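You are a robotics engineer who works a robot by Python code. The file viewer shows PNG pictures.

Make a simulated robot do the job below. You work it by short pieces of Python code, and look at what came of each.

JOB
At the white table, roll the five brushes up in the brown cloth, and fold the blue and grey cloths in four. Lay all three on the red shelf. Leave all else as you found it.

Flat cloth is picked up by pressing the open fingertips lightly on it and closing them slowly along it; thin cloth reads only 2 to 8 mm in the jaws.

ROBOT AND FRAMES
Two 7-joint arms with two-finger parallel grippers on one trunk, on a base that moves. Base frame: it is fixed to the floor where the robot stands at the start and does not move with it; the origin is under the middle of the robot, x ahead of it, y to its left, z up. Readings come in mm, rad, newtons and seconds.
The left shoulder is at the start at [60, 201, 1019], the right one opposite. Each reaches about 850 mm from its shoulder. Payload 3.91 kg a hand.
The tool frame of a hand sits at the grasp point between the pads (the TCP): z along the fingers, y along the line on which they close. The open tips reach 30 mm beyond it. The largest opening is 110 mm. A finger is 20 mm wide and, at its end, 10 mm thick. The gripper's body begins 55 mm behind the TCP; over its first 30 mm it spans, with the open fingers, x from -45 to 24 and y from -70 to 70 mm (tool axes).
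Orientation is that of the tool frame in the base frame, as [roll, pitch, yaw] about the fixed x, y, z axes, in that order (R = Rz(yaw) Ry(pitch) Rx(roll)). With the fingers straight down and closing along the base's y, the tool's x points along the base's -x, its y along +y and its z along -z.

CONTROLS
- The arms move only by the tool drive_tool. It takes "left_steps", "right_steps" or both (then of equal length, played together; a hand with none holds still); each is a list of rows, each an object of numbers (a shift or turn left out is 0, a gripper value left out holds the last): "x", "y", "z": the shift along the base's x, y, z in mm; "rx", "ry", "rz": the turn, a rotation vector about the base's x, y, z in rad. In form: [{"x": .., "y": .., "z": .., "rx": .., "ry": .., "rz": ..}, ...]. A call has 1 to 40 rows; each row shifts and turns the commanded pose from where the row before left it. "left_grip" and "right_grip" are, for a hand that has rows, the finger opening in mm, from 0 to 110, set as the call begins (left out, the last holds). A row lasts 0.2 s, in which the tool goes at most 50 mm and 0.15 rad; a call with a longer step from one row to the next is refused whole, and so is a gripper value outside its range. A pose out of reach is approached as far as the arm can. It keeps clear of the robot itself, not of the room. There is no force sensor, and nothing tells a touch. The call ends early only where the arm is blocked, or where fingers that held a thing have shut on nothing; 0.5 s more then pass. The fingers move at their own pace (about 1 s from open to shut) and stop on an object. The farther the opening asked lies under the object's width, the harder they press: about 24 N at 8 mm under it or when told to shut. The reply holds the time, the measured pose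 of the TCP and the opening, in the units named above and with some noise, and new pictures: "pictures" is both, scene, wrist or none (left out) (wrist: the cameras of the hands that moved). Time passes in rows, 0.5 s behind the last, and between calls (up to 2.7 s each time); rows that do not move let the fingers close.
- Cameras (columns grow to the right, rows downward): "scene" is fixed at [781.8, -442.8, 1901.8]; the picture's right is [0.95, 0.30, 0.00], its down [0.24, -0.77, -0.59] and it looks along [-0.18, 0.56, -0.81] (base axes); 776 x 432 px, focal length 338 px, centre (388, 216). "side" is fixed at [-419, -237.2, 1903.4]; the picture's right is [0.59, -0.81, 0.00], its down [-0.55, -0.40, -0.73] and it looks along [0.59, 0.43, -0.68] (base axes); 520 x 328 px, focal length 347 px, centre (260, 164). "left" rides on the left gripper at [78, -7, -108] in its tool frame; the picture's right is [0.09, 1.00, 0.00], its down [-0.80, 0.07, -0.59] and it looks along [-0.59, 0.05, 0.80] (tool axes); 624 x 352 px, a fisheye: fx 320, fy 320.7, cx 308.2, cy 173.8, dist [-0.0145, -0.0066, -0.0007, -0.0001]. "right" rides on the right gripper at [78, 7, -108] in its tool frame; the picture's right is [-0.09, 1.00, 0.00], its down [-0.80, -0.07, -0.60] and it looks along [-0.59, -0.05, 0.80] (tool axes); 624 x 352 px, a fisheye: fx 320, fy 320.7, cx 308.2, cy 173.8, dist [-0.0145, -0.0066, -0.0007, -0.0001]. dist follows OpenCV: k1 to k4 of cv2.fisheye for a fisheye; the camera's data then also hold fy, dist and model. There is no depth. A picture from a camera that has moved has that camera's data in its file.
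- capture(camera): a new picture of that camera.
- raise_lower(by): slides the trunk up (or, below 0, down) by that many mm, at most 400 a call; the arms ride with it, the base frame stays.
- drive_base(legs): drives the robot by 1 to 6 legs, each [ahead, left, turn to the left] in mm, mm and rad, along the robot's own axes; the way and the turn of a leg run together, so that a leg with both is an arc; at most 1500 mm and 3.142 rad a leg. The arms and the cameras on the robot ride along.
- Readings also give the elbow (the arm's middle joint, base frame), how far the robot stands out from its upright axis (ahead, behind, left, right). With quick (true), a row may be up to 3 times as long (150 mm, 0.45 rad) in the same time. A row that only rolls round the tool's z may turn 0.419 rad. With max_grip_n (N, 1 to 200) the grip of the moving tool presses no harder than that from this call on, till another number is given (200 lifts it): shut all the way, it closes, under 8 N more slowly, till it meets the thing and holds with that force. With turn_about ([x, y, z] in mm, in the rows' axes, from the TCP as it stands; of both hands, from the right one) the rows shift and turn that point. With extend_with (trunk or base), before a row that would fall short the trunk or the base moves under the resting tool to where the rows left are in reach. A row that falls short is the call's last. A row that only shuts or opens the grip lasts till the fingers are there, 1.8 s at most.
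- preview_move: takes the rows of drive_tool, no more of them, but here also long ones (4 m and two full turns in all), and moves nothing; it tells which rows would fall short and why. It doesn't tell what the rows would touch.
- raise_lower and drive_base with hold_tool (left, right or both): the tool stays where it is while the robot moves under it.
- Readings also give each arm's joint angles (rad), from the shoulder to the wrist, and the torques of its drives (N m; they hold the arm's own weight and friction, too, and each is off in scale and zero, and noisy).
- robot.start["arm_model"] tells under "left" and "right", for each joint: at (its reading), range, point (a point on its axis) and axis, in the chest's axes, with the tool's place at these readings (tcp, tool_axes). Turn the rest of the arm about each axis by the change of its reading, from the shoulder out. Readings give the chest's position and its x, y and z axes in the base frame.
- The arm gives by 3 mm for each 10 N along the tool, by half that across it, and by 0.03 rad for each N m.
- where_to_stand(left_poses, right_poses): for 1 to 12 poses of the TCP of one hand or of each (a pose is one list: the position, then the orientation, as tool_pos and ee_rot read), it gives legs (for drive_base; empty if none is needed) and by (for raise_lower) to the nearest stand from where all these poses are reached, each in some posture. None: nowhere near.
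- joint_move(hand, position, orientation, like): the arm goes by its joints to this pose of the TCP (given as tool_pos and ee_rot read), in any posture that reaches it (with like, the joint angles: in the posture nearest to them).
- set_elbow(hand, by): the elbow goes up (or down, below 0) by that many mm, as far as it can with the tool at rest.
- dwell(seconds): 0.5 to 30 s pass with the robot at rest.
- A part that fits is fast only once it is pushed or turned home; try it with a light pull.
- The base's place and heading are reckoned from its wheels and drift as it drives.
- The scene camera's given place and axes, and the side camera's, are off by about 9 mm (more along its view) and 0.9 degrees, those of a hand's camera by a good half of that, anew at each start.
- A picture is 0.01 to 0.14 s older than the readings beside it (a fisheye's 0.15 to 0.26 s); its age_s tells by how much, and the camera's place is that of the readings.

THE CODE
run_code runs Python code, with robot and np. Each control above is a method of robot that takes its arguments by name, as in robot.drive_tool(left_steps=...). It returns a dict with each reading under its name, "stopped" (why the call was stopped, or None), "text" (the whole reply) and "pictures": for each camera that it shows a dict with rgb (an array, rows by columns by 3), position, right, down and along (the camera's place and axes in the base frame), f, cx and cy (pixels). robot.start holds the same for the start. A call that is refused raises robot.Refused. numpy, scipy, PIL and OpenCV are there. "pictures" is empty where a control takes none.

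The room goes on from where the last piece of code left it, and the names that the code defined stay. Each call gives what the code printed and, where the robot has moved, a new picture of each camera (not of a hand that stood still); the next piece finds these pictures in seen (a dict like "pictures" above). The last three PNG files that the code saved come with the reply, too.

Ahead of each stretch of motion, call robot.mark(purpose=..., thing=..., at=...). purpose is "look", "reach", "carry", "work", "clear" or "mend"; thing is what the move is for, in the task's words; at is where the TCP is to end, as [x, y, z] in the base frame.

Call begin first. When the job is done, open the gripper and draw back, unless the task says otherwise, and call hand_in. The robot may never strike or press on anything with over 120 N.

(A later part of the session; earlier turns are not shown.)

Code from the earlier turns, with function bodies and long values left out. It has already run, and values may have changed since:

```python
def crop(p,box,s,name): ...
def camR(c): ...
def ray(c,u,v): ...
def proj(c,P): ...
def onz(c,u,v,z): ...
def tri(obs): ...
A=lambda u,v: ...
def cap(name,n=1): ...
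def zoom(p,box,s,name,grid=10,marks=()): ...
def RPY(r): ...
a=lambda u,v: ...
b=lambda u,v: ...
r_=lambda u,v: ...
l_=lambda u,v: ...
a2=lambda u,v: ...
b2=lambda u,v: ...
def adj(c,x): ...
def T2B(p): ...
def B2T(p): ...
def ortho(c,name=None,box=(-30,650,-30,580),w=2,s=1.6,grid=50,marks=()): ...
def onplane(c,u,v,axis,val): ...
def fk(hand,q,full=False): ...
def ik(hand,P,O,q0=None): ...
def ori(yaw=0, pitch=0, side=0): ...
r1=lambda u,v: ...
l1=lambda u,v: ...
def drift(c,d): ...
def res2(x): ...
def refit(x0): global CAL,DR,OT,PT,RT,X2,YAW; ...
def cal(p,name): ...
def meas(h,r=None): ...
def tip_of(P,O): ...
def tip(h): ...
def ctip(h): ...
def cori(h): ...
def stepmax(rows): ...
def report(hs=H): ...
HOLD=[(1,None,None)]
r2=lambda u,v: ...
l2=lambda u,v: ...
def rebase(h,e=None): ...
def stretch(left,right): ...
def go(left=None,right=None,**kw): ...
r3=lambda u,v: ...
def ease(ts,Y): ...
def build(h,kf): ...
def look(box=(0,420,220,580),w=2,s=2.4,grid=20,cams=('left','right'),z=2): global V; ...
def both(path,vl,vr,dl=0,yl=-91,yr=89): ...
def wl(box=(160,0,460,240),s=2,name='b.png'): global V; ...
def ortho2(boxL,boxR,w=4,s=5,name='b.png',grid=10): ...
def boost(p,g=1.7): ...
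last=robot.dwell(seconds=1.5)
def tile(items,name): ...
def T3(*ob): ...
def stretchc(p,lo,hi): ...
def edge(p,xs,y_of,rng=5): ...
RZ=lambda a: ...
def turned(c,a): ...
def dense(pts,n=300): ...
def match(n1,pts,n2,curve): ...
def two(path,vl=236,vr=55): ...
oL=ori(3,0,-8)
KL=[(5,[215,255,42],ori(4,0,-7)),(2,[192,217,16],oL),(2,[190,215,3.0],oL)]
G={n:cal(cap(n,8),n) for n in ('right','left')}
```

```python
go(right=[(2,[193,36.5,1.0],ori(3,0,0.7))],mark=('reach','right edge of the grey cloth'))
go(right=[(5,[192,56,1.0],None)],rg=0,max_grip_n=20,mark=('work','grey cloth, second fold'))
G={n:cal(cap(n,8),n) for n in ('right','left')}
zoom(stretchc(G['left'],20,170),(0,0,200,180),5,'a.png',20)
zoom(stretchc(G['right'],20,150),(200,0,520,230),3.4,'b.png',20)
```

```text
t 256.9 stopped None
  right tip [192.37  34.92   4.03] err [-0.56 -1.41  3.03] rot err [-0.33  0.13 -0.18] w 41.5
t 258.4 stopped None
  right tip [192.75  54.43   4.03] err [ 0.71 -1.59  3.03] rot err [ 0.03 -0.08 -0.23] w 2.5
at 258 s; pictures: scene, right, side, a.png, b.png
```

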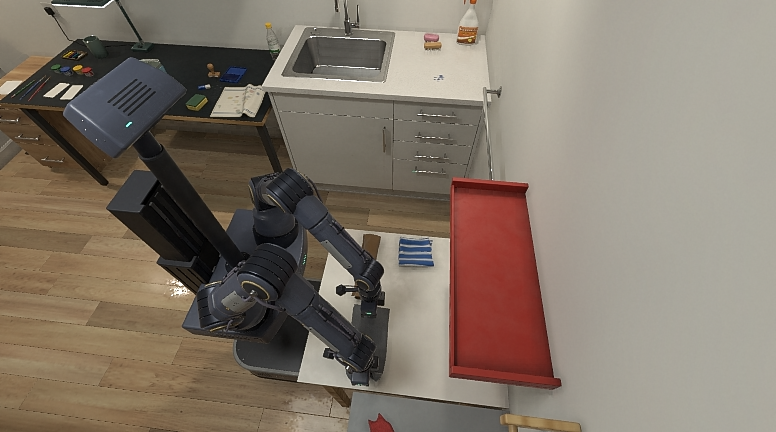

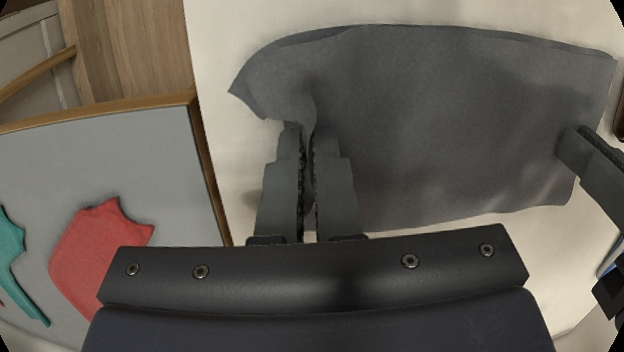

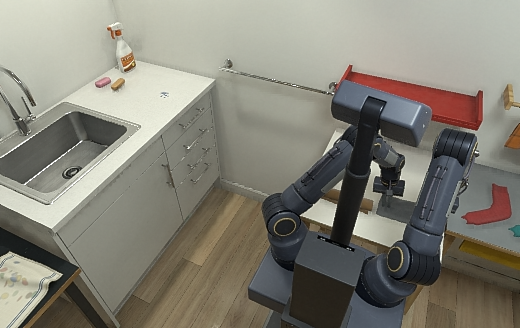

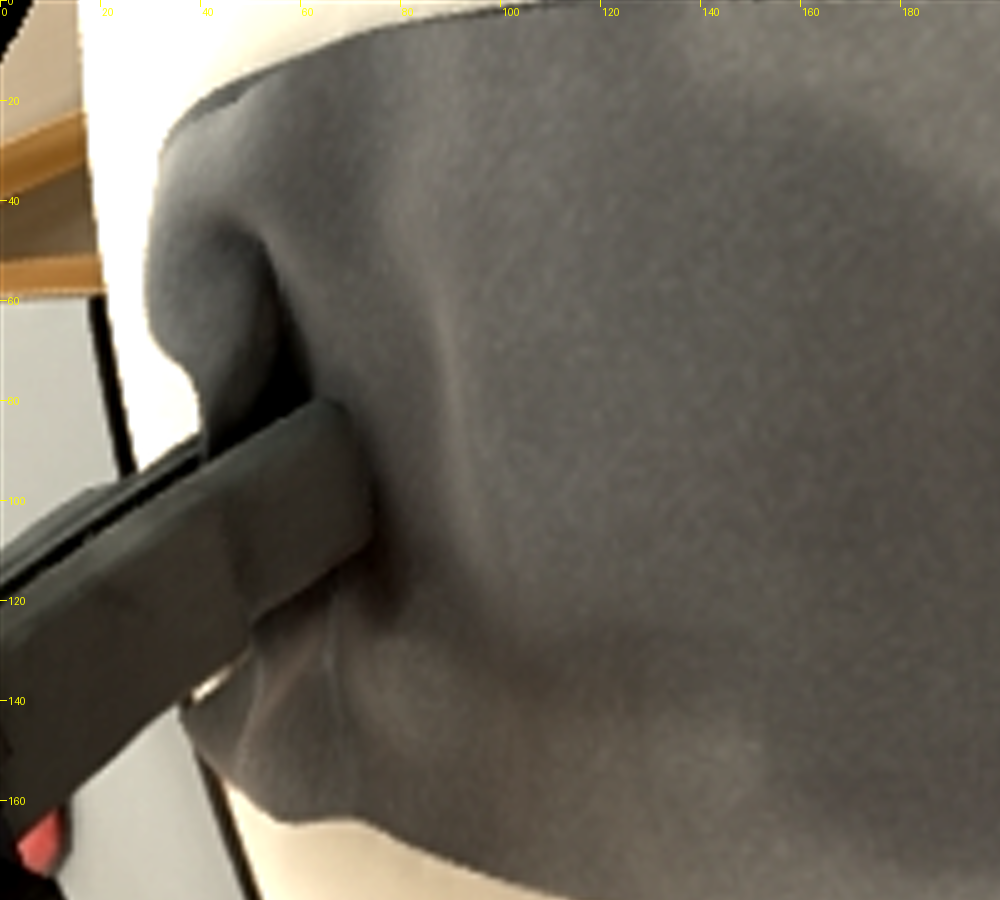

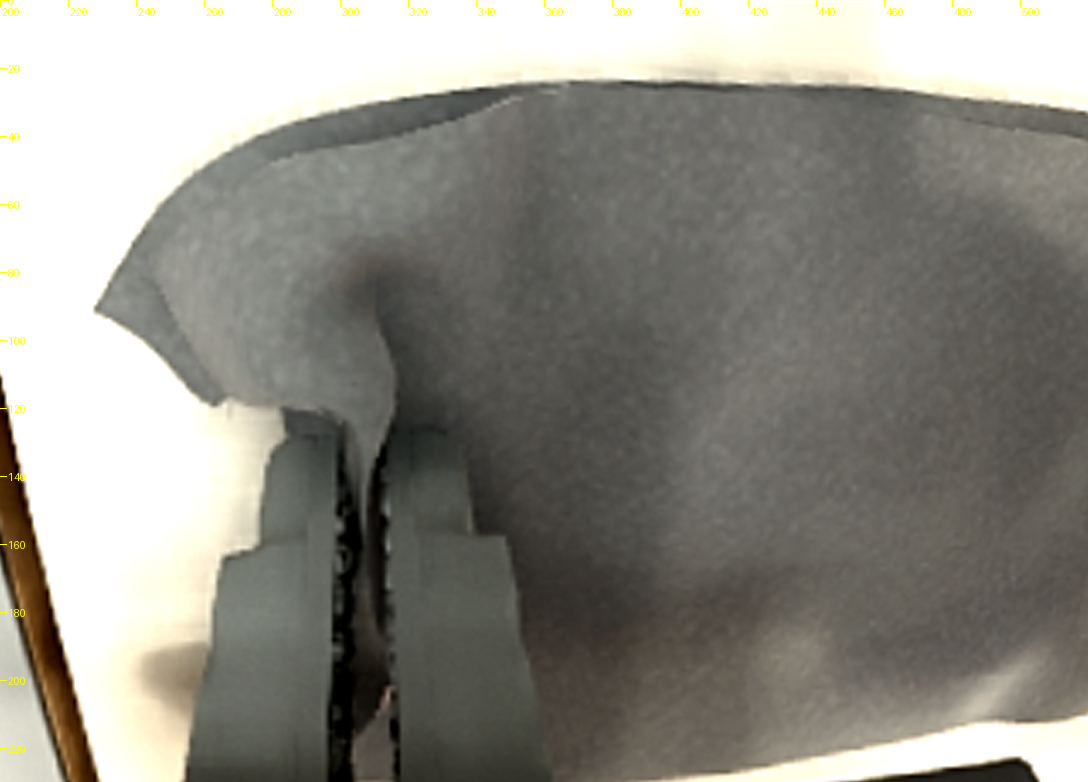

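```python
KL=[(2,[191,233,22],None),(4,[250,335,58],ori(5,0,-5)),(4,[318,416,40],ori(6,0,0))]
KR=[(2,[192,57,8],ori(3,0,0)),(3,[191,70,32],ori(3,1,-3)),(3,[190,98,58],ori(3,2,-9)),(3,[189,136,66],ori(3,2,-19)),(3,[188,168,54],ori(3,2,-29))]
go(left=KL,right=KR,lg=40,mark=('work','grey cloth, second fold'))
G={n:cal(cap(n,6),n) for n in ('right','left','scene')}
ortho(stretchc(G['right'],30,170),'a.png',box=(100,290,90,290),w=1.5,s=5,grid=10)
zoom(stretchc(G['right'],20,170),(180,0,560,240),2.9,'b.png',20)
zoom(boost(G['scene'],1.8),(330,290,410,380),9,'c.png',10)
```

```text
t 261.6 stopped None
  left tip [317.46 416.6   39.83] err [-0.48  0.56 -0.17] rot err [ 0.08  0.12 -0.26] w 40.0
  right tip [187.95 168.13  54.  ] err [-0.07  0.12  0.  ] rot err [ 0.04 -0.11 -0.14] w 2.4
at 262 s; pictures: scene, right, left, side, a.png, b.png, c.png
```

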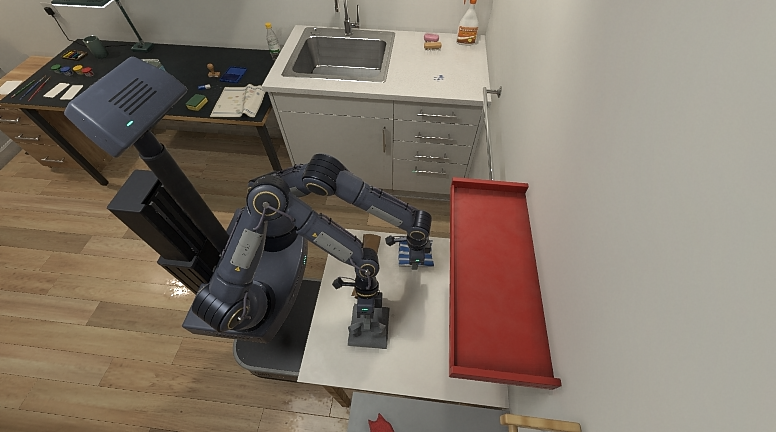

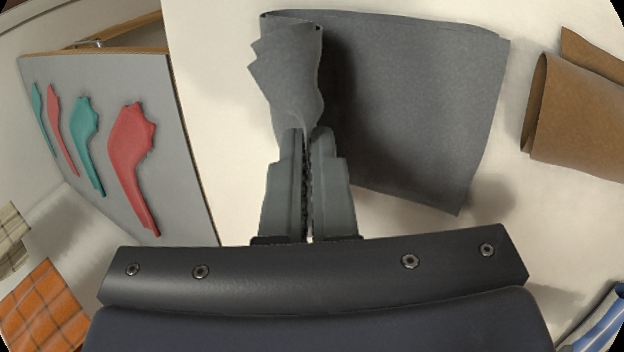

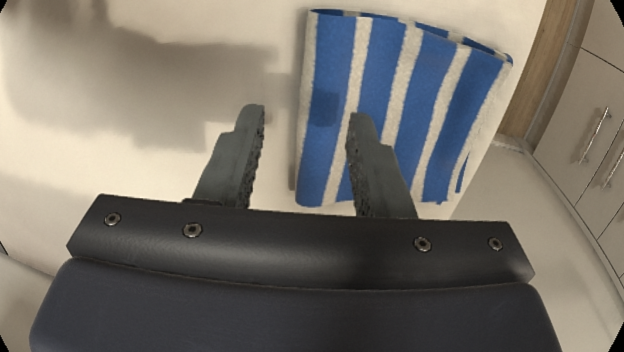

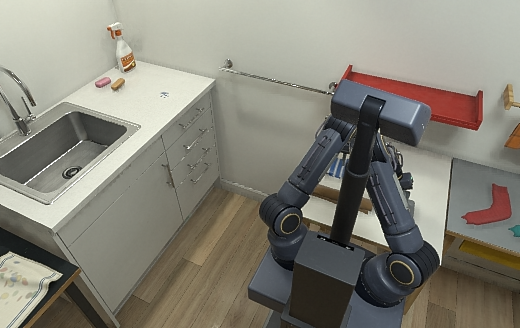

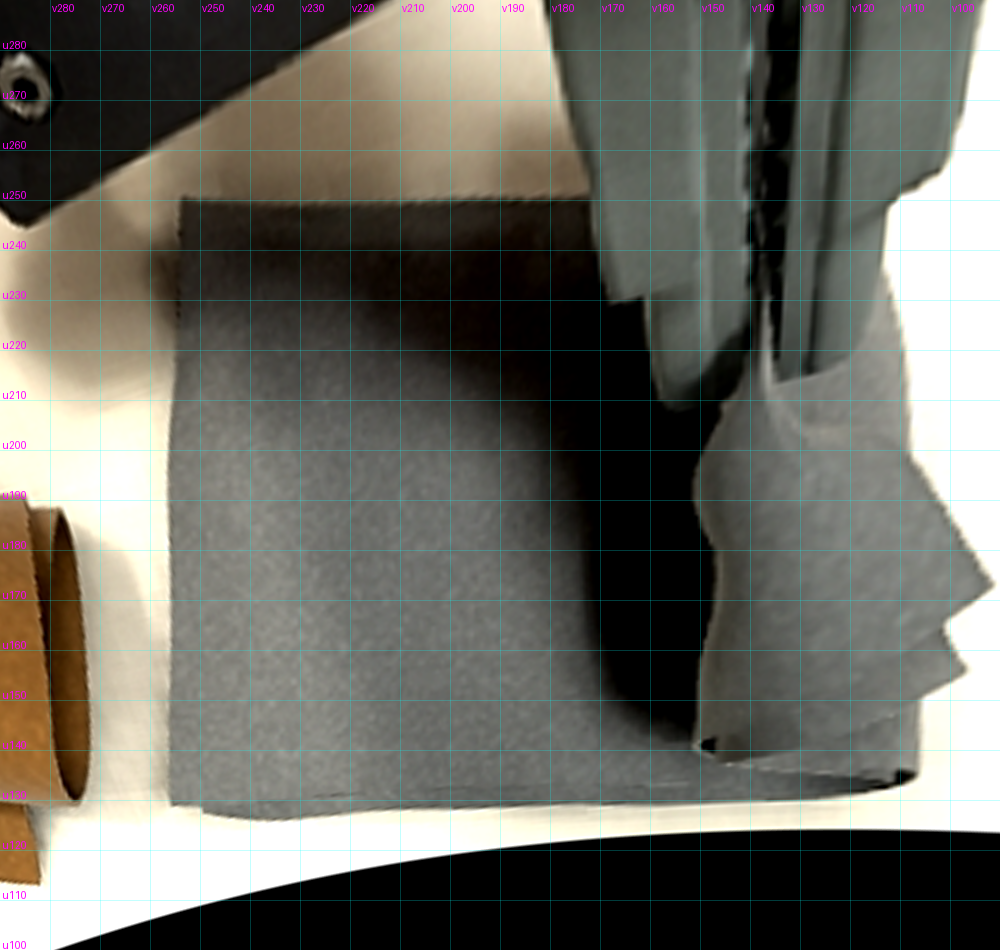

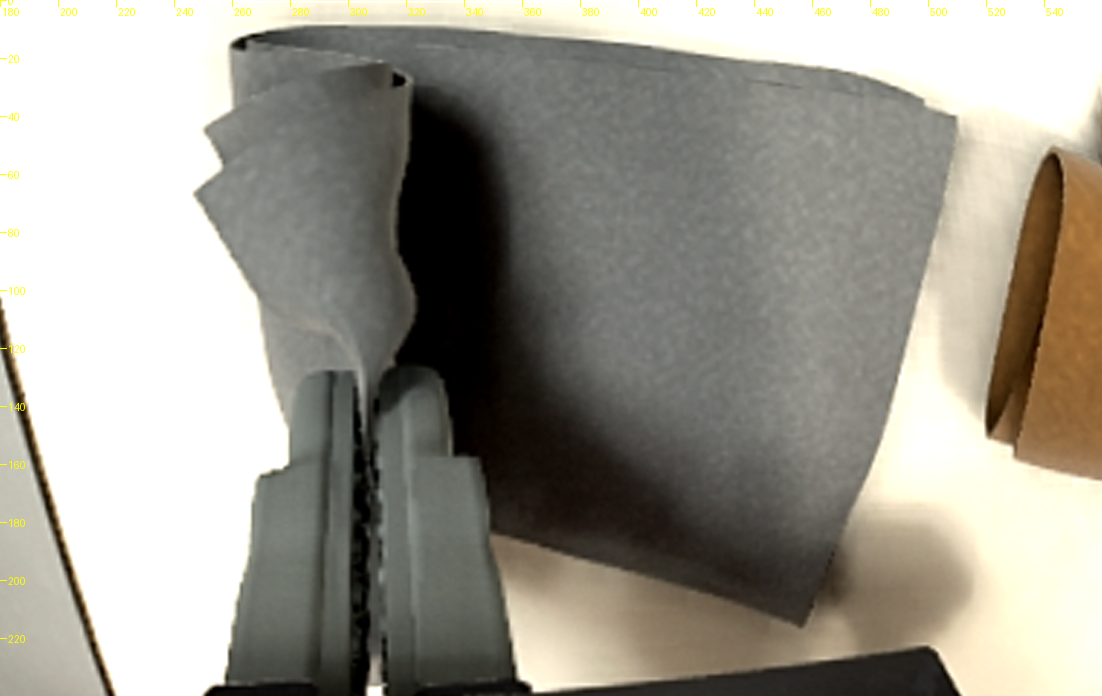

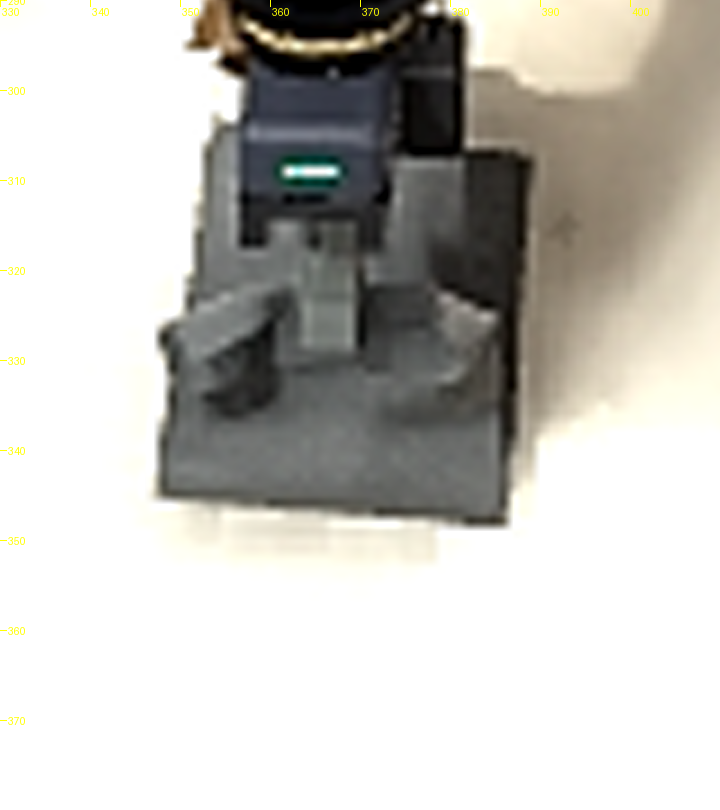

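```python
go(right=[(2,[187.5,188,38],ori(2,2,-35)),(2,[187,203,20],ori(2,2,-38))],mark=('work','grey cloth, second fold'))
G={n:cal(cap(n,6),n) for n in ('right','scene')}
ortho(G['scene'],'a.png',box=(100,290,90,290),w=3,s=5,grid=10)
zoom(stretchc(G['right'],20,170),(160,0,500,240),3.2,'b.png',20)
```

```text
t 263.5 stopped None
  right tip [186.42 203.42  20.16] err [-0.66  0.36  0.2 ] rot err [ 0.15 -0.17  0.02] w 2.4
at 264 s; pictures: scene, right, side, a.png, b.png
```

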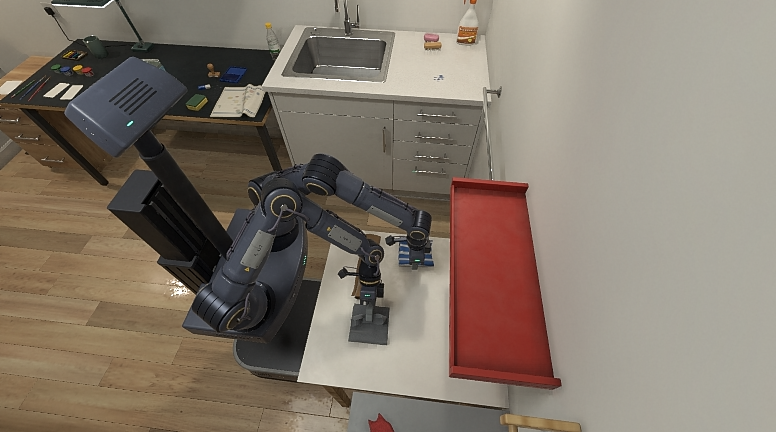

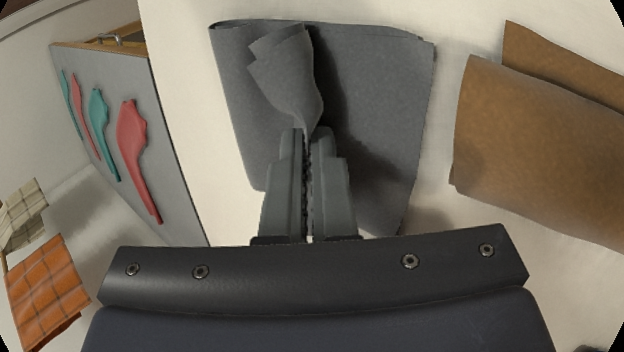

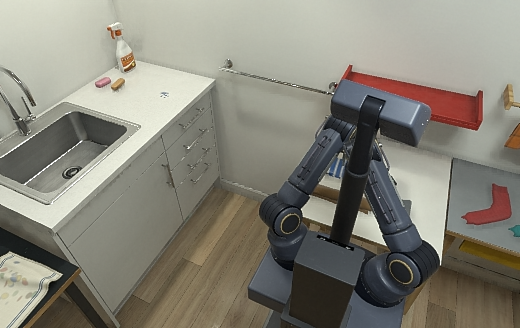

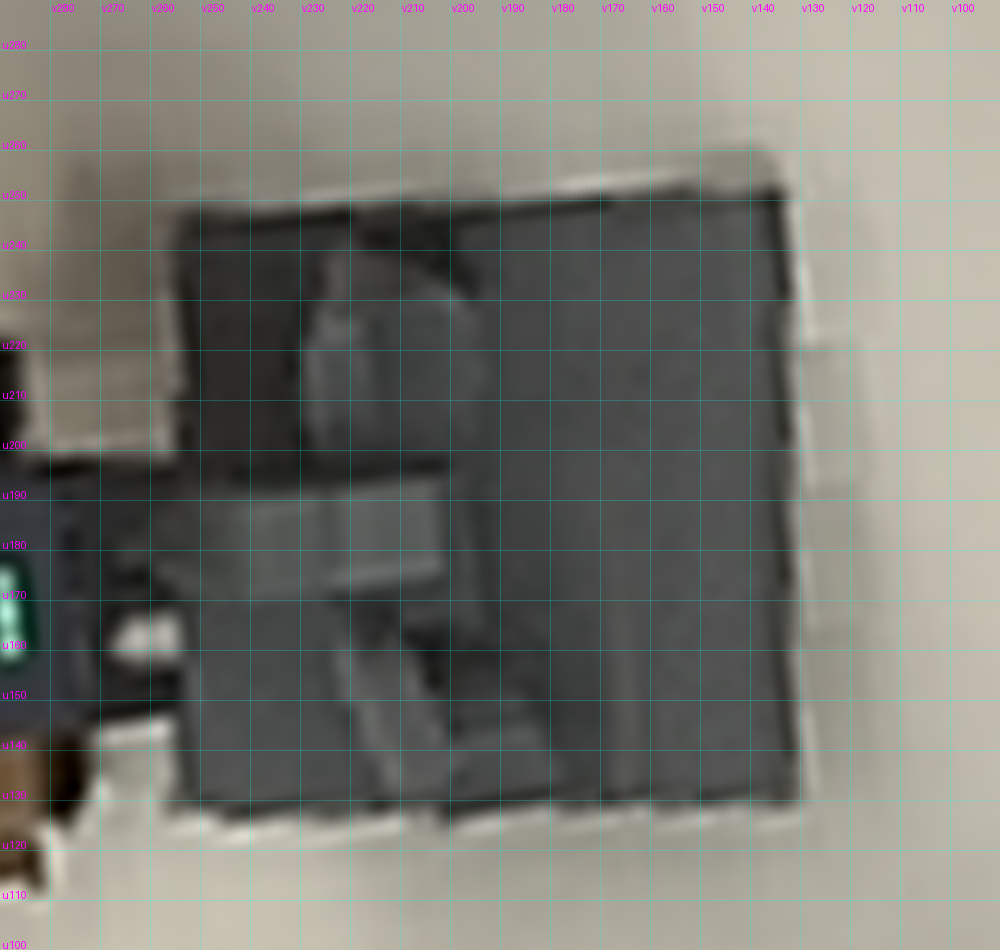

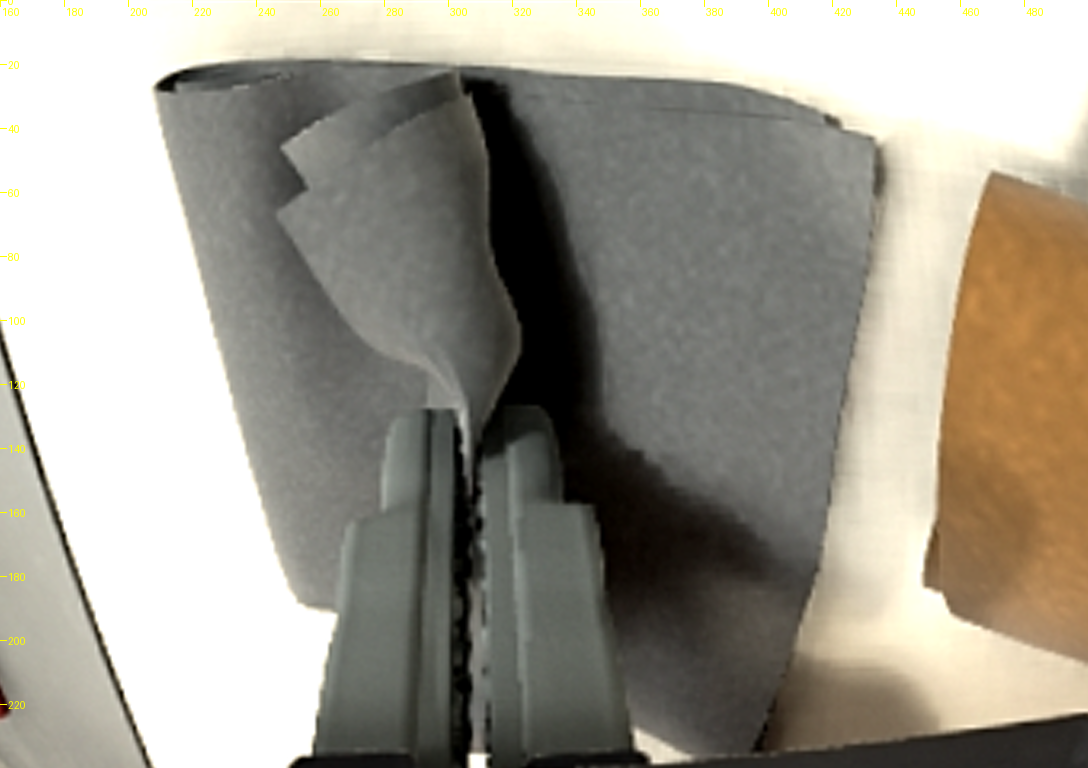

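```python
go(right=HOLD,rg=16,max_grip_n=200,mark=('clear','grey cloth'),quiet=True)
go(right=[(3,[187,226,38],ori(2,2,-34)),(2,[187,232,58],ori(2,2,-24)),(3,[189,190,66],ori(2,1,-6))],rg=16)
G={n:cal(cap(n,6),n) for n in ('right','scene')}
ortho(stretchc(G['right'],20,170),'a.png',box=(100,290,90,290),w=3,s=5,grid=10)
zoom(stretchc(G['right'],20,170),(160,0,500,240),3.2,'b.png',20)
```

```text
t 267.2 stopped None
  right tip [189.33 189.37  65.49] err [ 0.26 -0.66 -0.5 ] rot err [ 0.04 -0.13  0.04] w 16.3
at 267 s; pictures: scene, right, side, a.png, b.png
```

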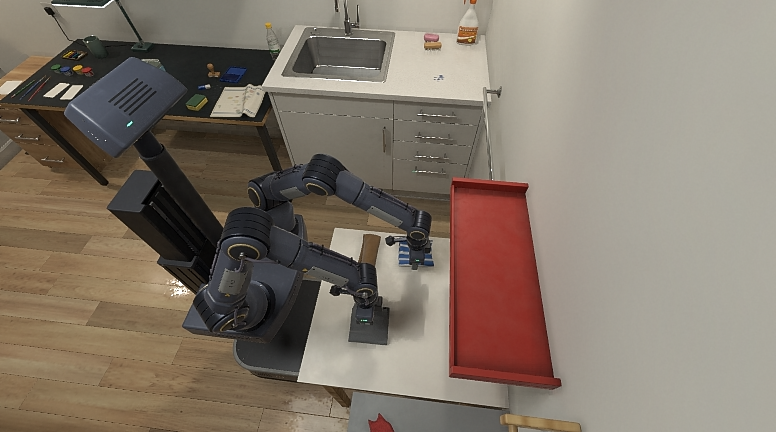

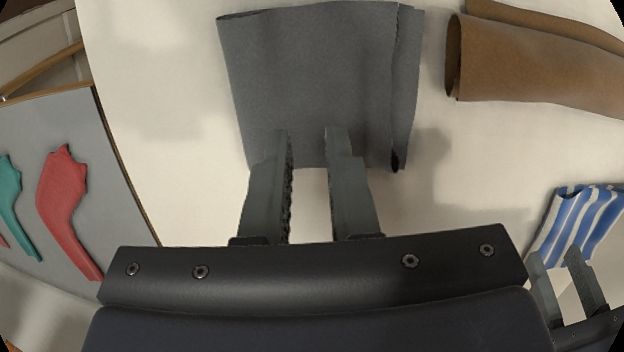

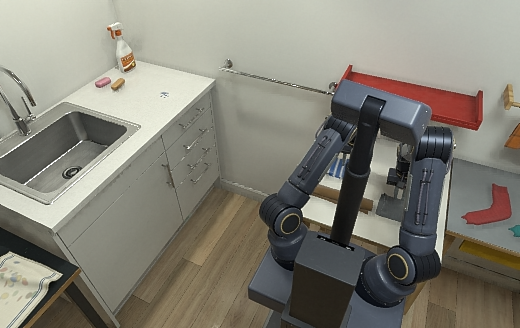

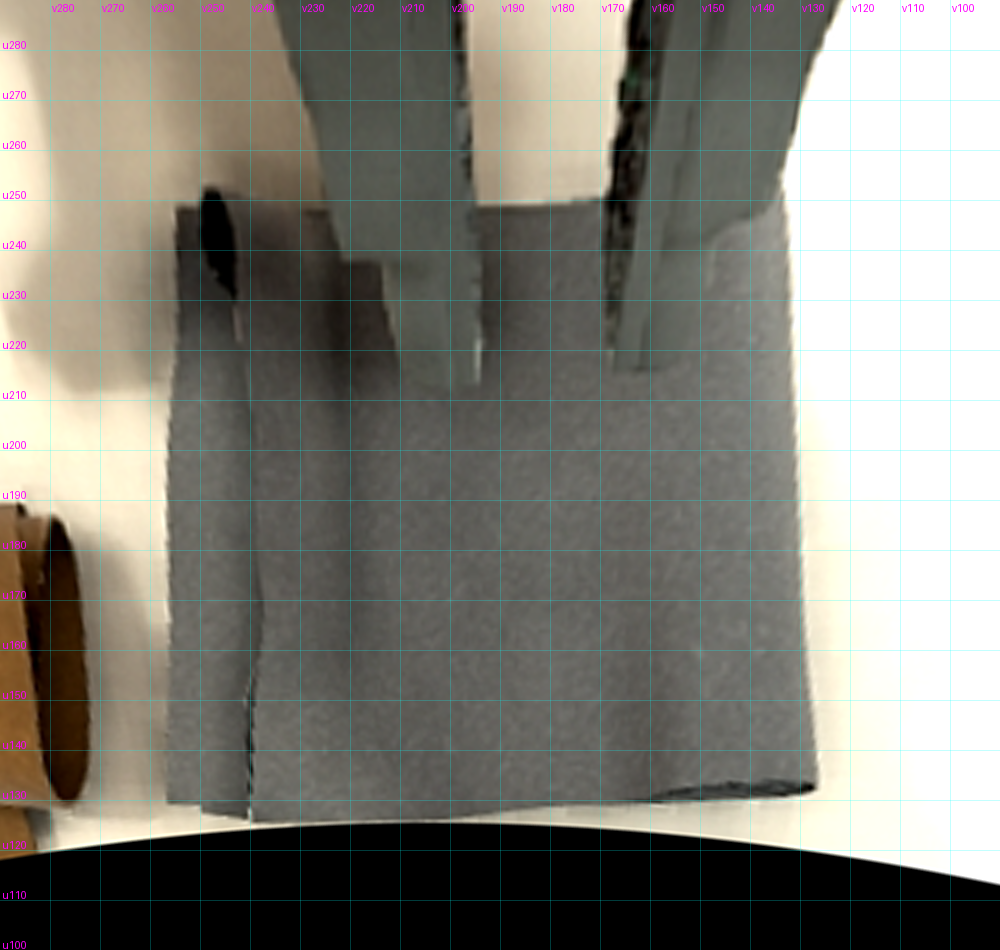

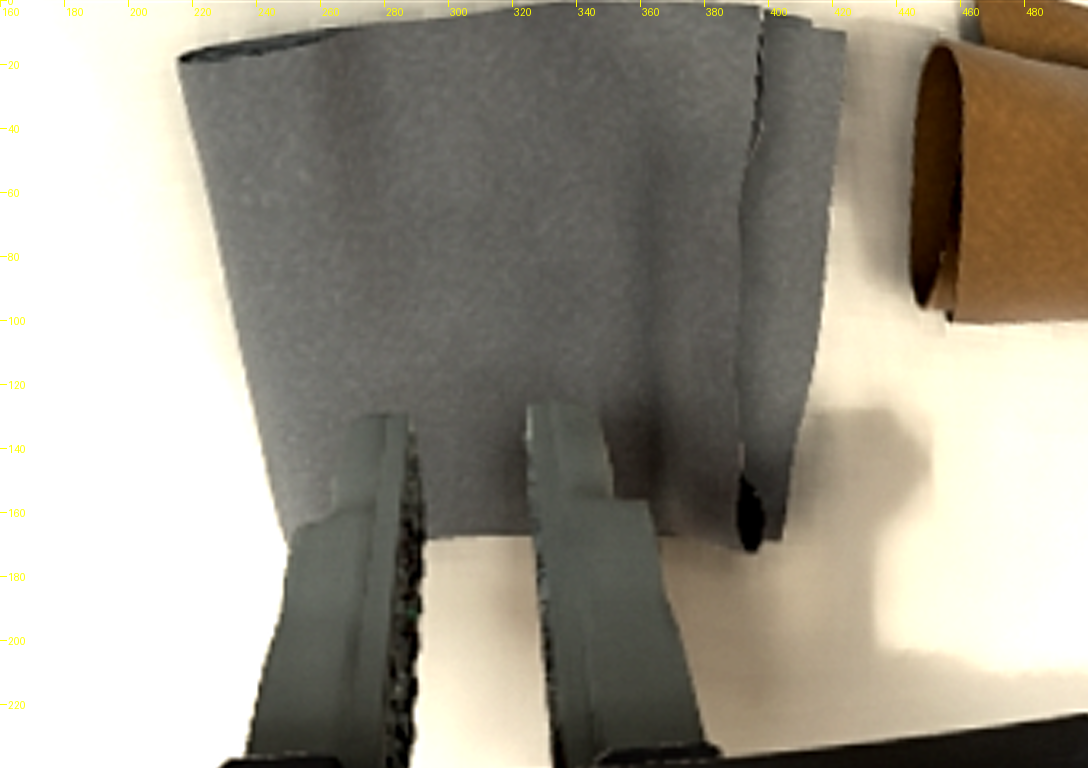

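```python
G={n:cal(cap(n,8),n) for n in ('right','left','scene')}
ortho(G['left'],'a.png',box=(240,410,380,560),w=3.5,s=5.5,grid=10)
ortho(G['scene'],'b.png',box=(100,410,100,560),w=3.5,s=2.4,grid=20)
print(last['trunk travel left (down, up)'],np.round(last['left_joint angles'],2),np.round(last['right_joint angles'],2))
```

```text
[-463.0, 127.0] [-0.59  1.05 -0.65  1.25  0.24  1.03  0.18] [-0.79  0.71 -0.7   1.83 -0.02  0.8   0.17]
at 267 s; pictures: a.png, b.png
```

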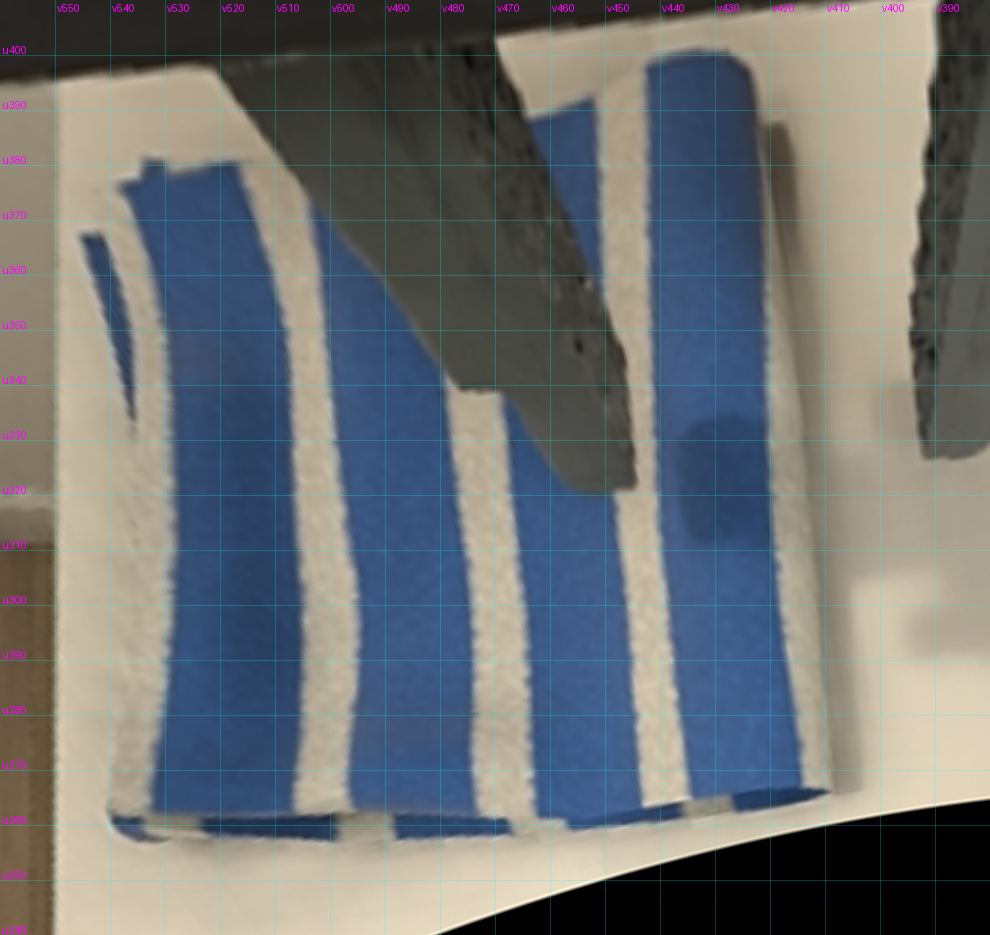

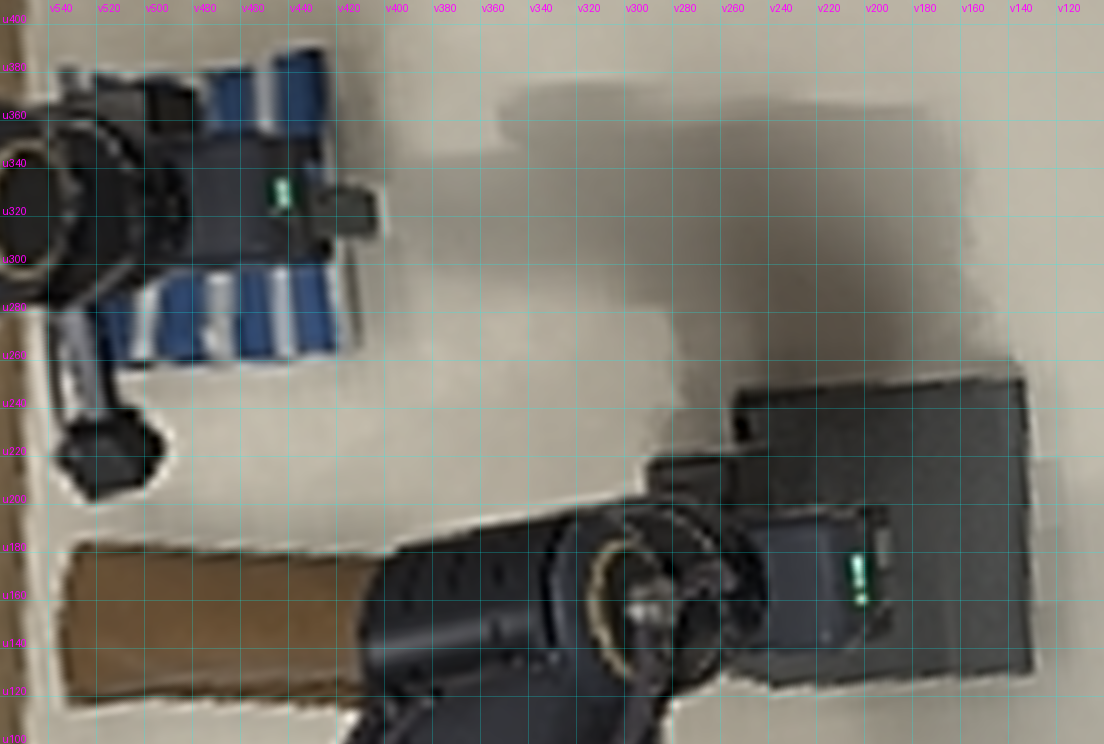

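```python
oL=ori(6,0,1.5); oR=ori(3.4,0,1.5)
go(left=[(4,[323,429,18],oL),(3,[323.5,429.5,1.6],oL)],right=[(4,[190,148,22],oR),(3,[190,146,2.2],oR)],lg=40,rg=40,mark=('reach','folded grey and blue cloths','right'))
G={n:cal(cap(n,6),n) for n in ('right','left')}
tile([(G['left'],(220,10,420,230),3.3),(stretchc(G['right'],20,190),(220,10,420,230),3.3)],'a.png')
```

```text
t 268.9 stopped None
  left tip [323.08 429.03   4.14] err [-0.4  -0.52  2.54] rot err [ 0.08  0.05 -0.25] w 40.2
  right tip [189.57 145.18   4.14] err [-0.44 -0.92  1.94] rot err [ 0.2  -0.01 -0.23] w 40.0
at 269 s; pictures: scene, right, left, side, a.png
```

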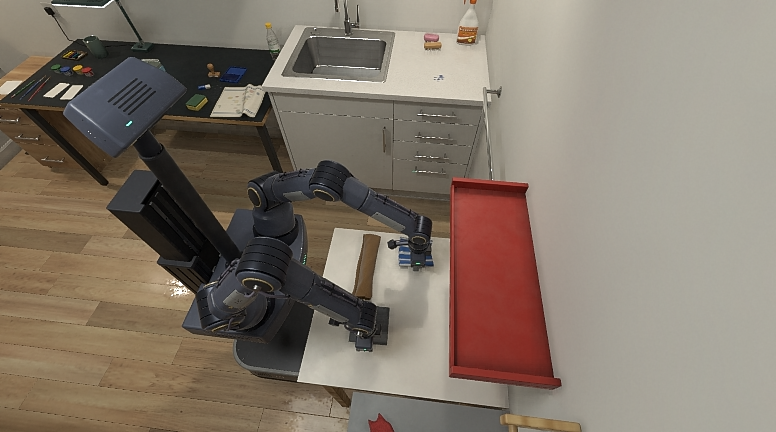

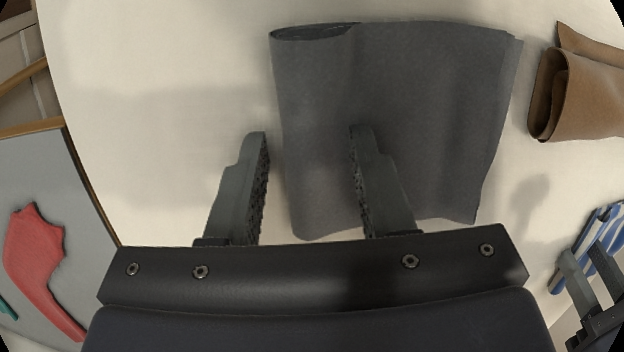

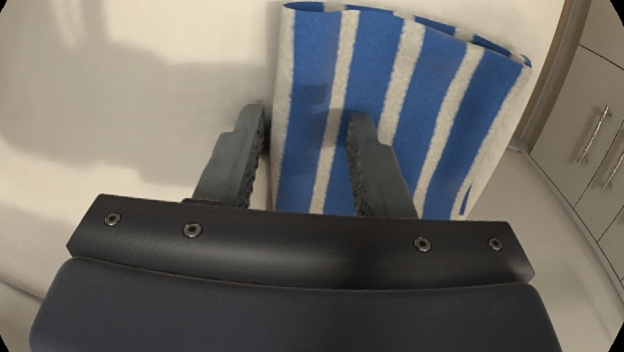

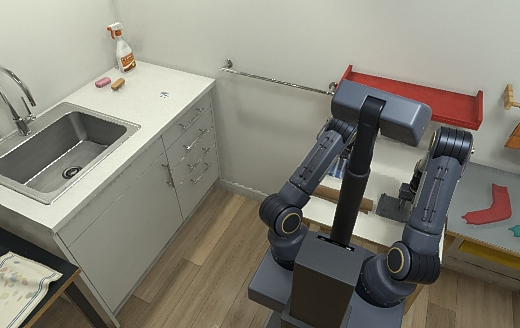

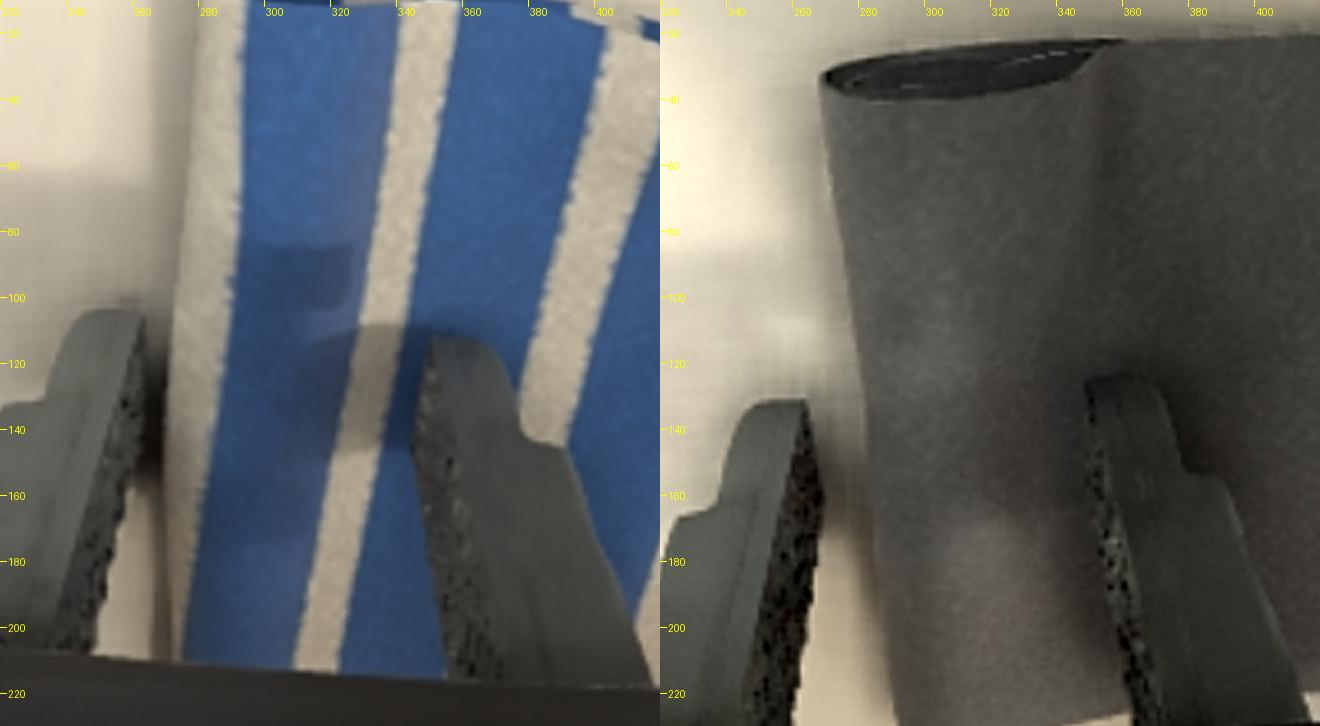

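```python
go(left=[(5,[321.6,447.5,1.6],None),(1,None,None)],right=[(5,[189,164,2.0],None),(1,None,None)],lg=0,rg=0,max_grip_n=20,mark=('reach','folded grey and blue cloths','right'))
G={n:cal(cap(n,6),n) for n in ('right','left')}
tile([(G['left'],(220,0,460,230),2.8),(stretchc(G['right'],20,190),(220,0,460,230),2.8)],'a.png')
```

```text
t 270.6 stopped None
  left tip [321.63 446.06   4.54] err [ 0.01 -1.4   2.94] rot err [-0.08 -0.02 -0.14] w 3.9
  right tip [189.43 162.32   4.64] err [ 0.32 -1.64  2.64] rot err [-0.08 -0.2   0.05] w 9.9
at 271 s; pictures: scene, right, left, side, a.png
```

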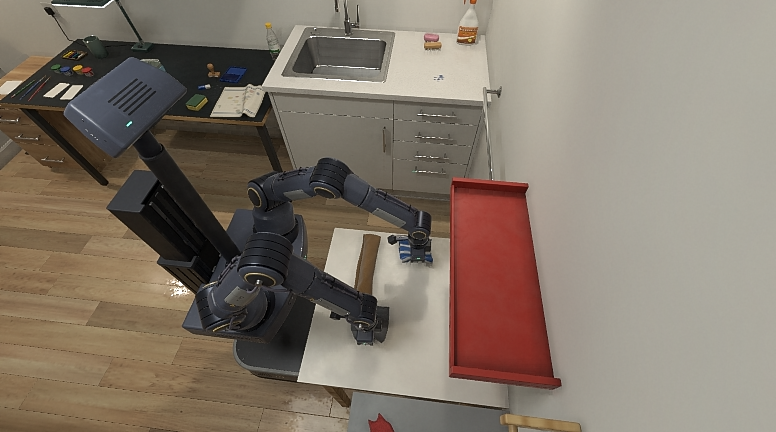

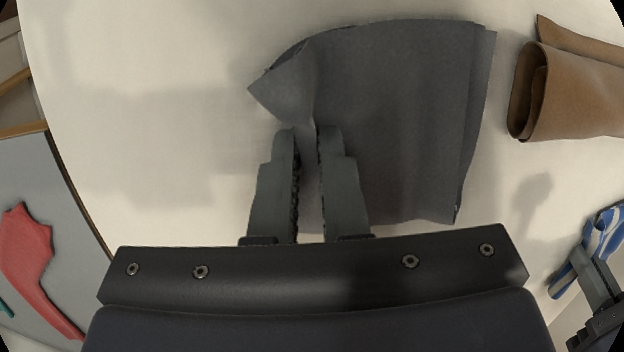

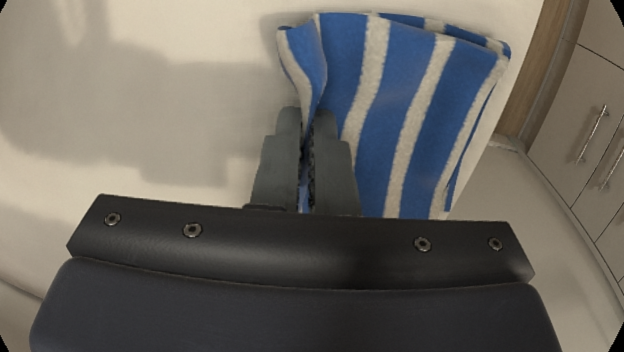

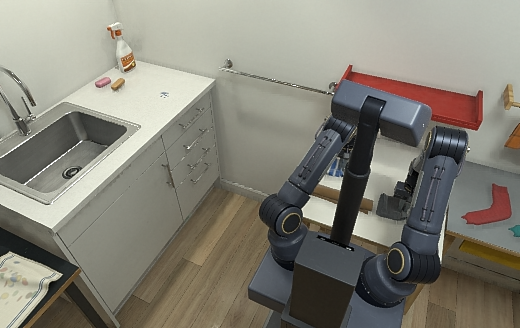

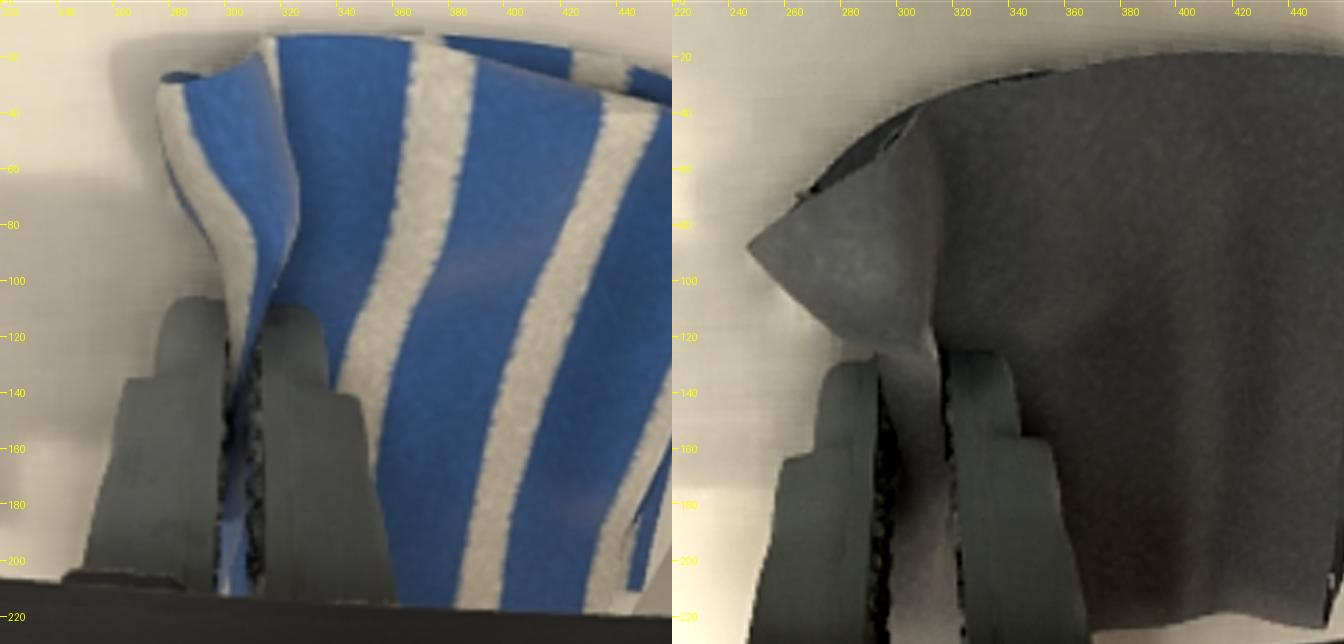

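```python
G={n:cal(cap(n,12),n) for n in ('right','left','scene')}
zoom(stretchc(G['right'],25,120),(235,30,375,240),5,'a.png',10)
zoom(stretchc(G['right'],20,220),(520,180,624,340),6,'b.png',10)
zoom(boost(G['scene'],1.8),(335,295,405,360),12,'c.png',10)
```

```text
at 271 s; pictures: a.png, b.png, c.png
```

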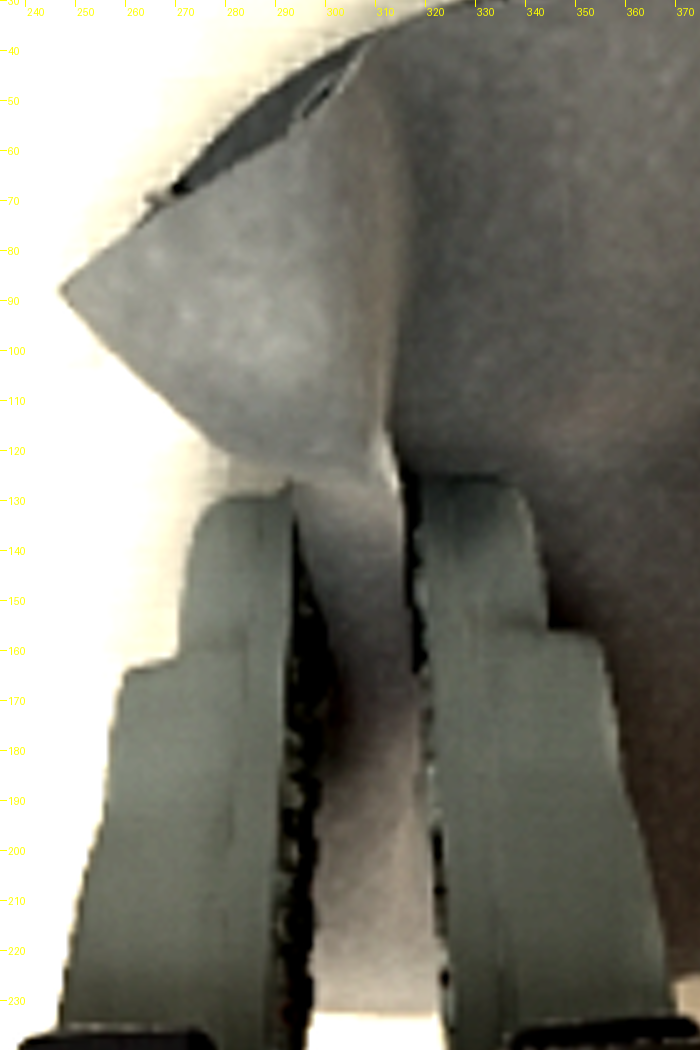

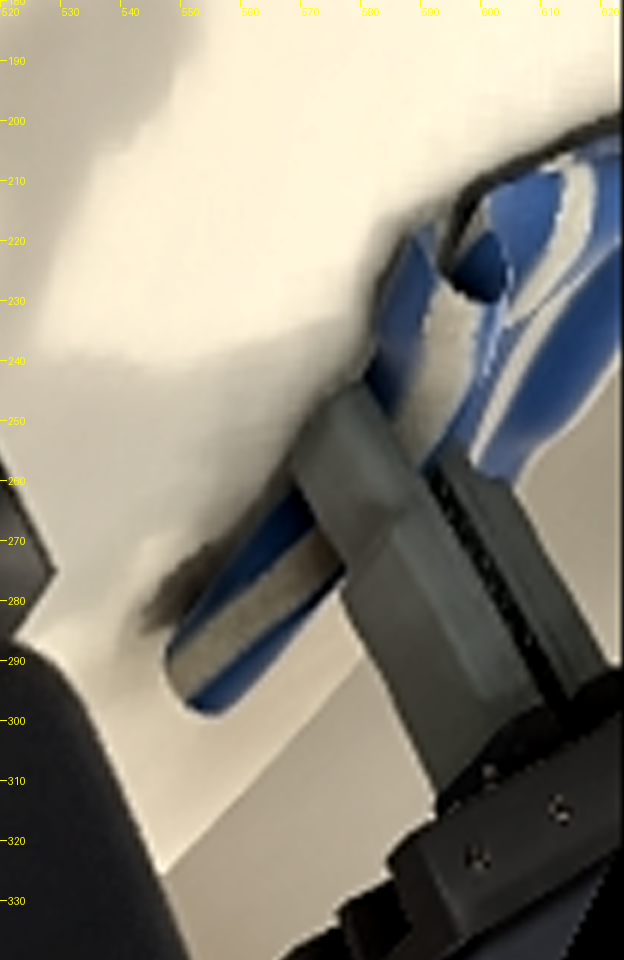

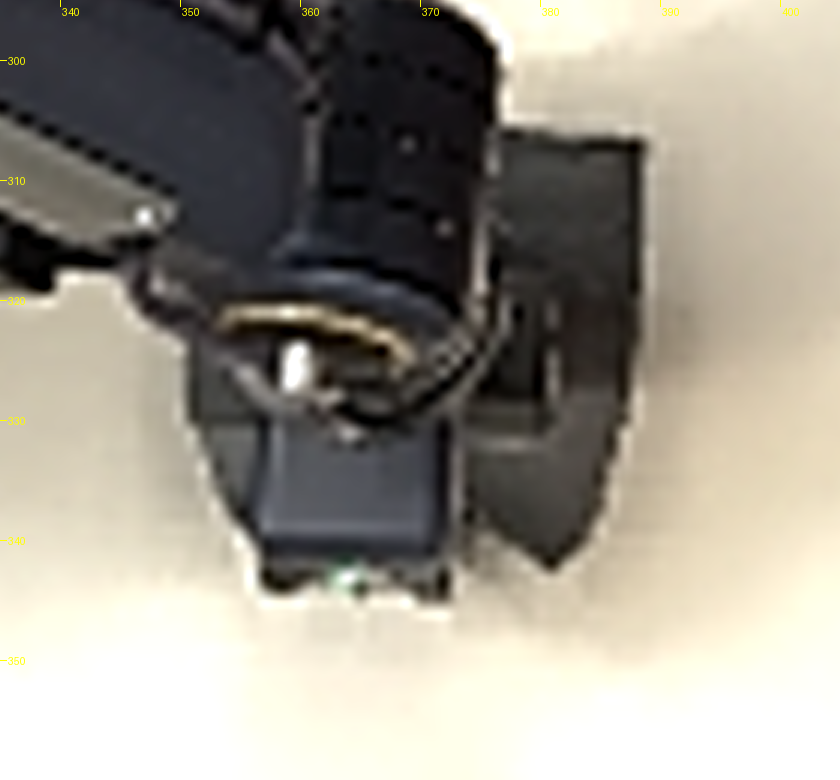

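```python
go(left=[(2,[321.5,447,8],ori(6,0,0)),(3,[320.5,455,32],None)],right=[(2,[189,163,8],ori(3.4,0,0)),(3,[188.5,171,32],None)],mark=('carry','folded grey and blue cloths','right'))
G={n:cal(cap(n,6),n) for n in ('right','left')}
tile([(G['left'],(220,0,500,230),2.5),(stretchc(G['right'],20,190),(220,0,500,230),2.5)],'a.png')
zoom(stretchc(G['right'],20,220),(500,150,624,340),5,'b.png',10)
```

```text
t 272.0 stopped None
  left tip [319.82 454.73  32.03] err [-0.72 -0.45  0.03] rot err [ 0.33 -0.08 -0.14] w 3.1
  right tip [187.79 169.85  31.63] err [-0.66 -0.98 -0.37] rot err [-0.33  0.1  -0.06] w 9.8
at 272 s; pictures: scene, right, left, side, a.png, b.png
```

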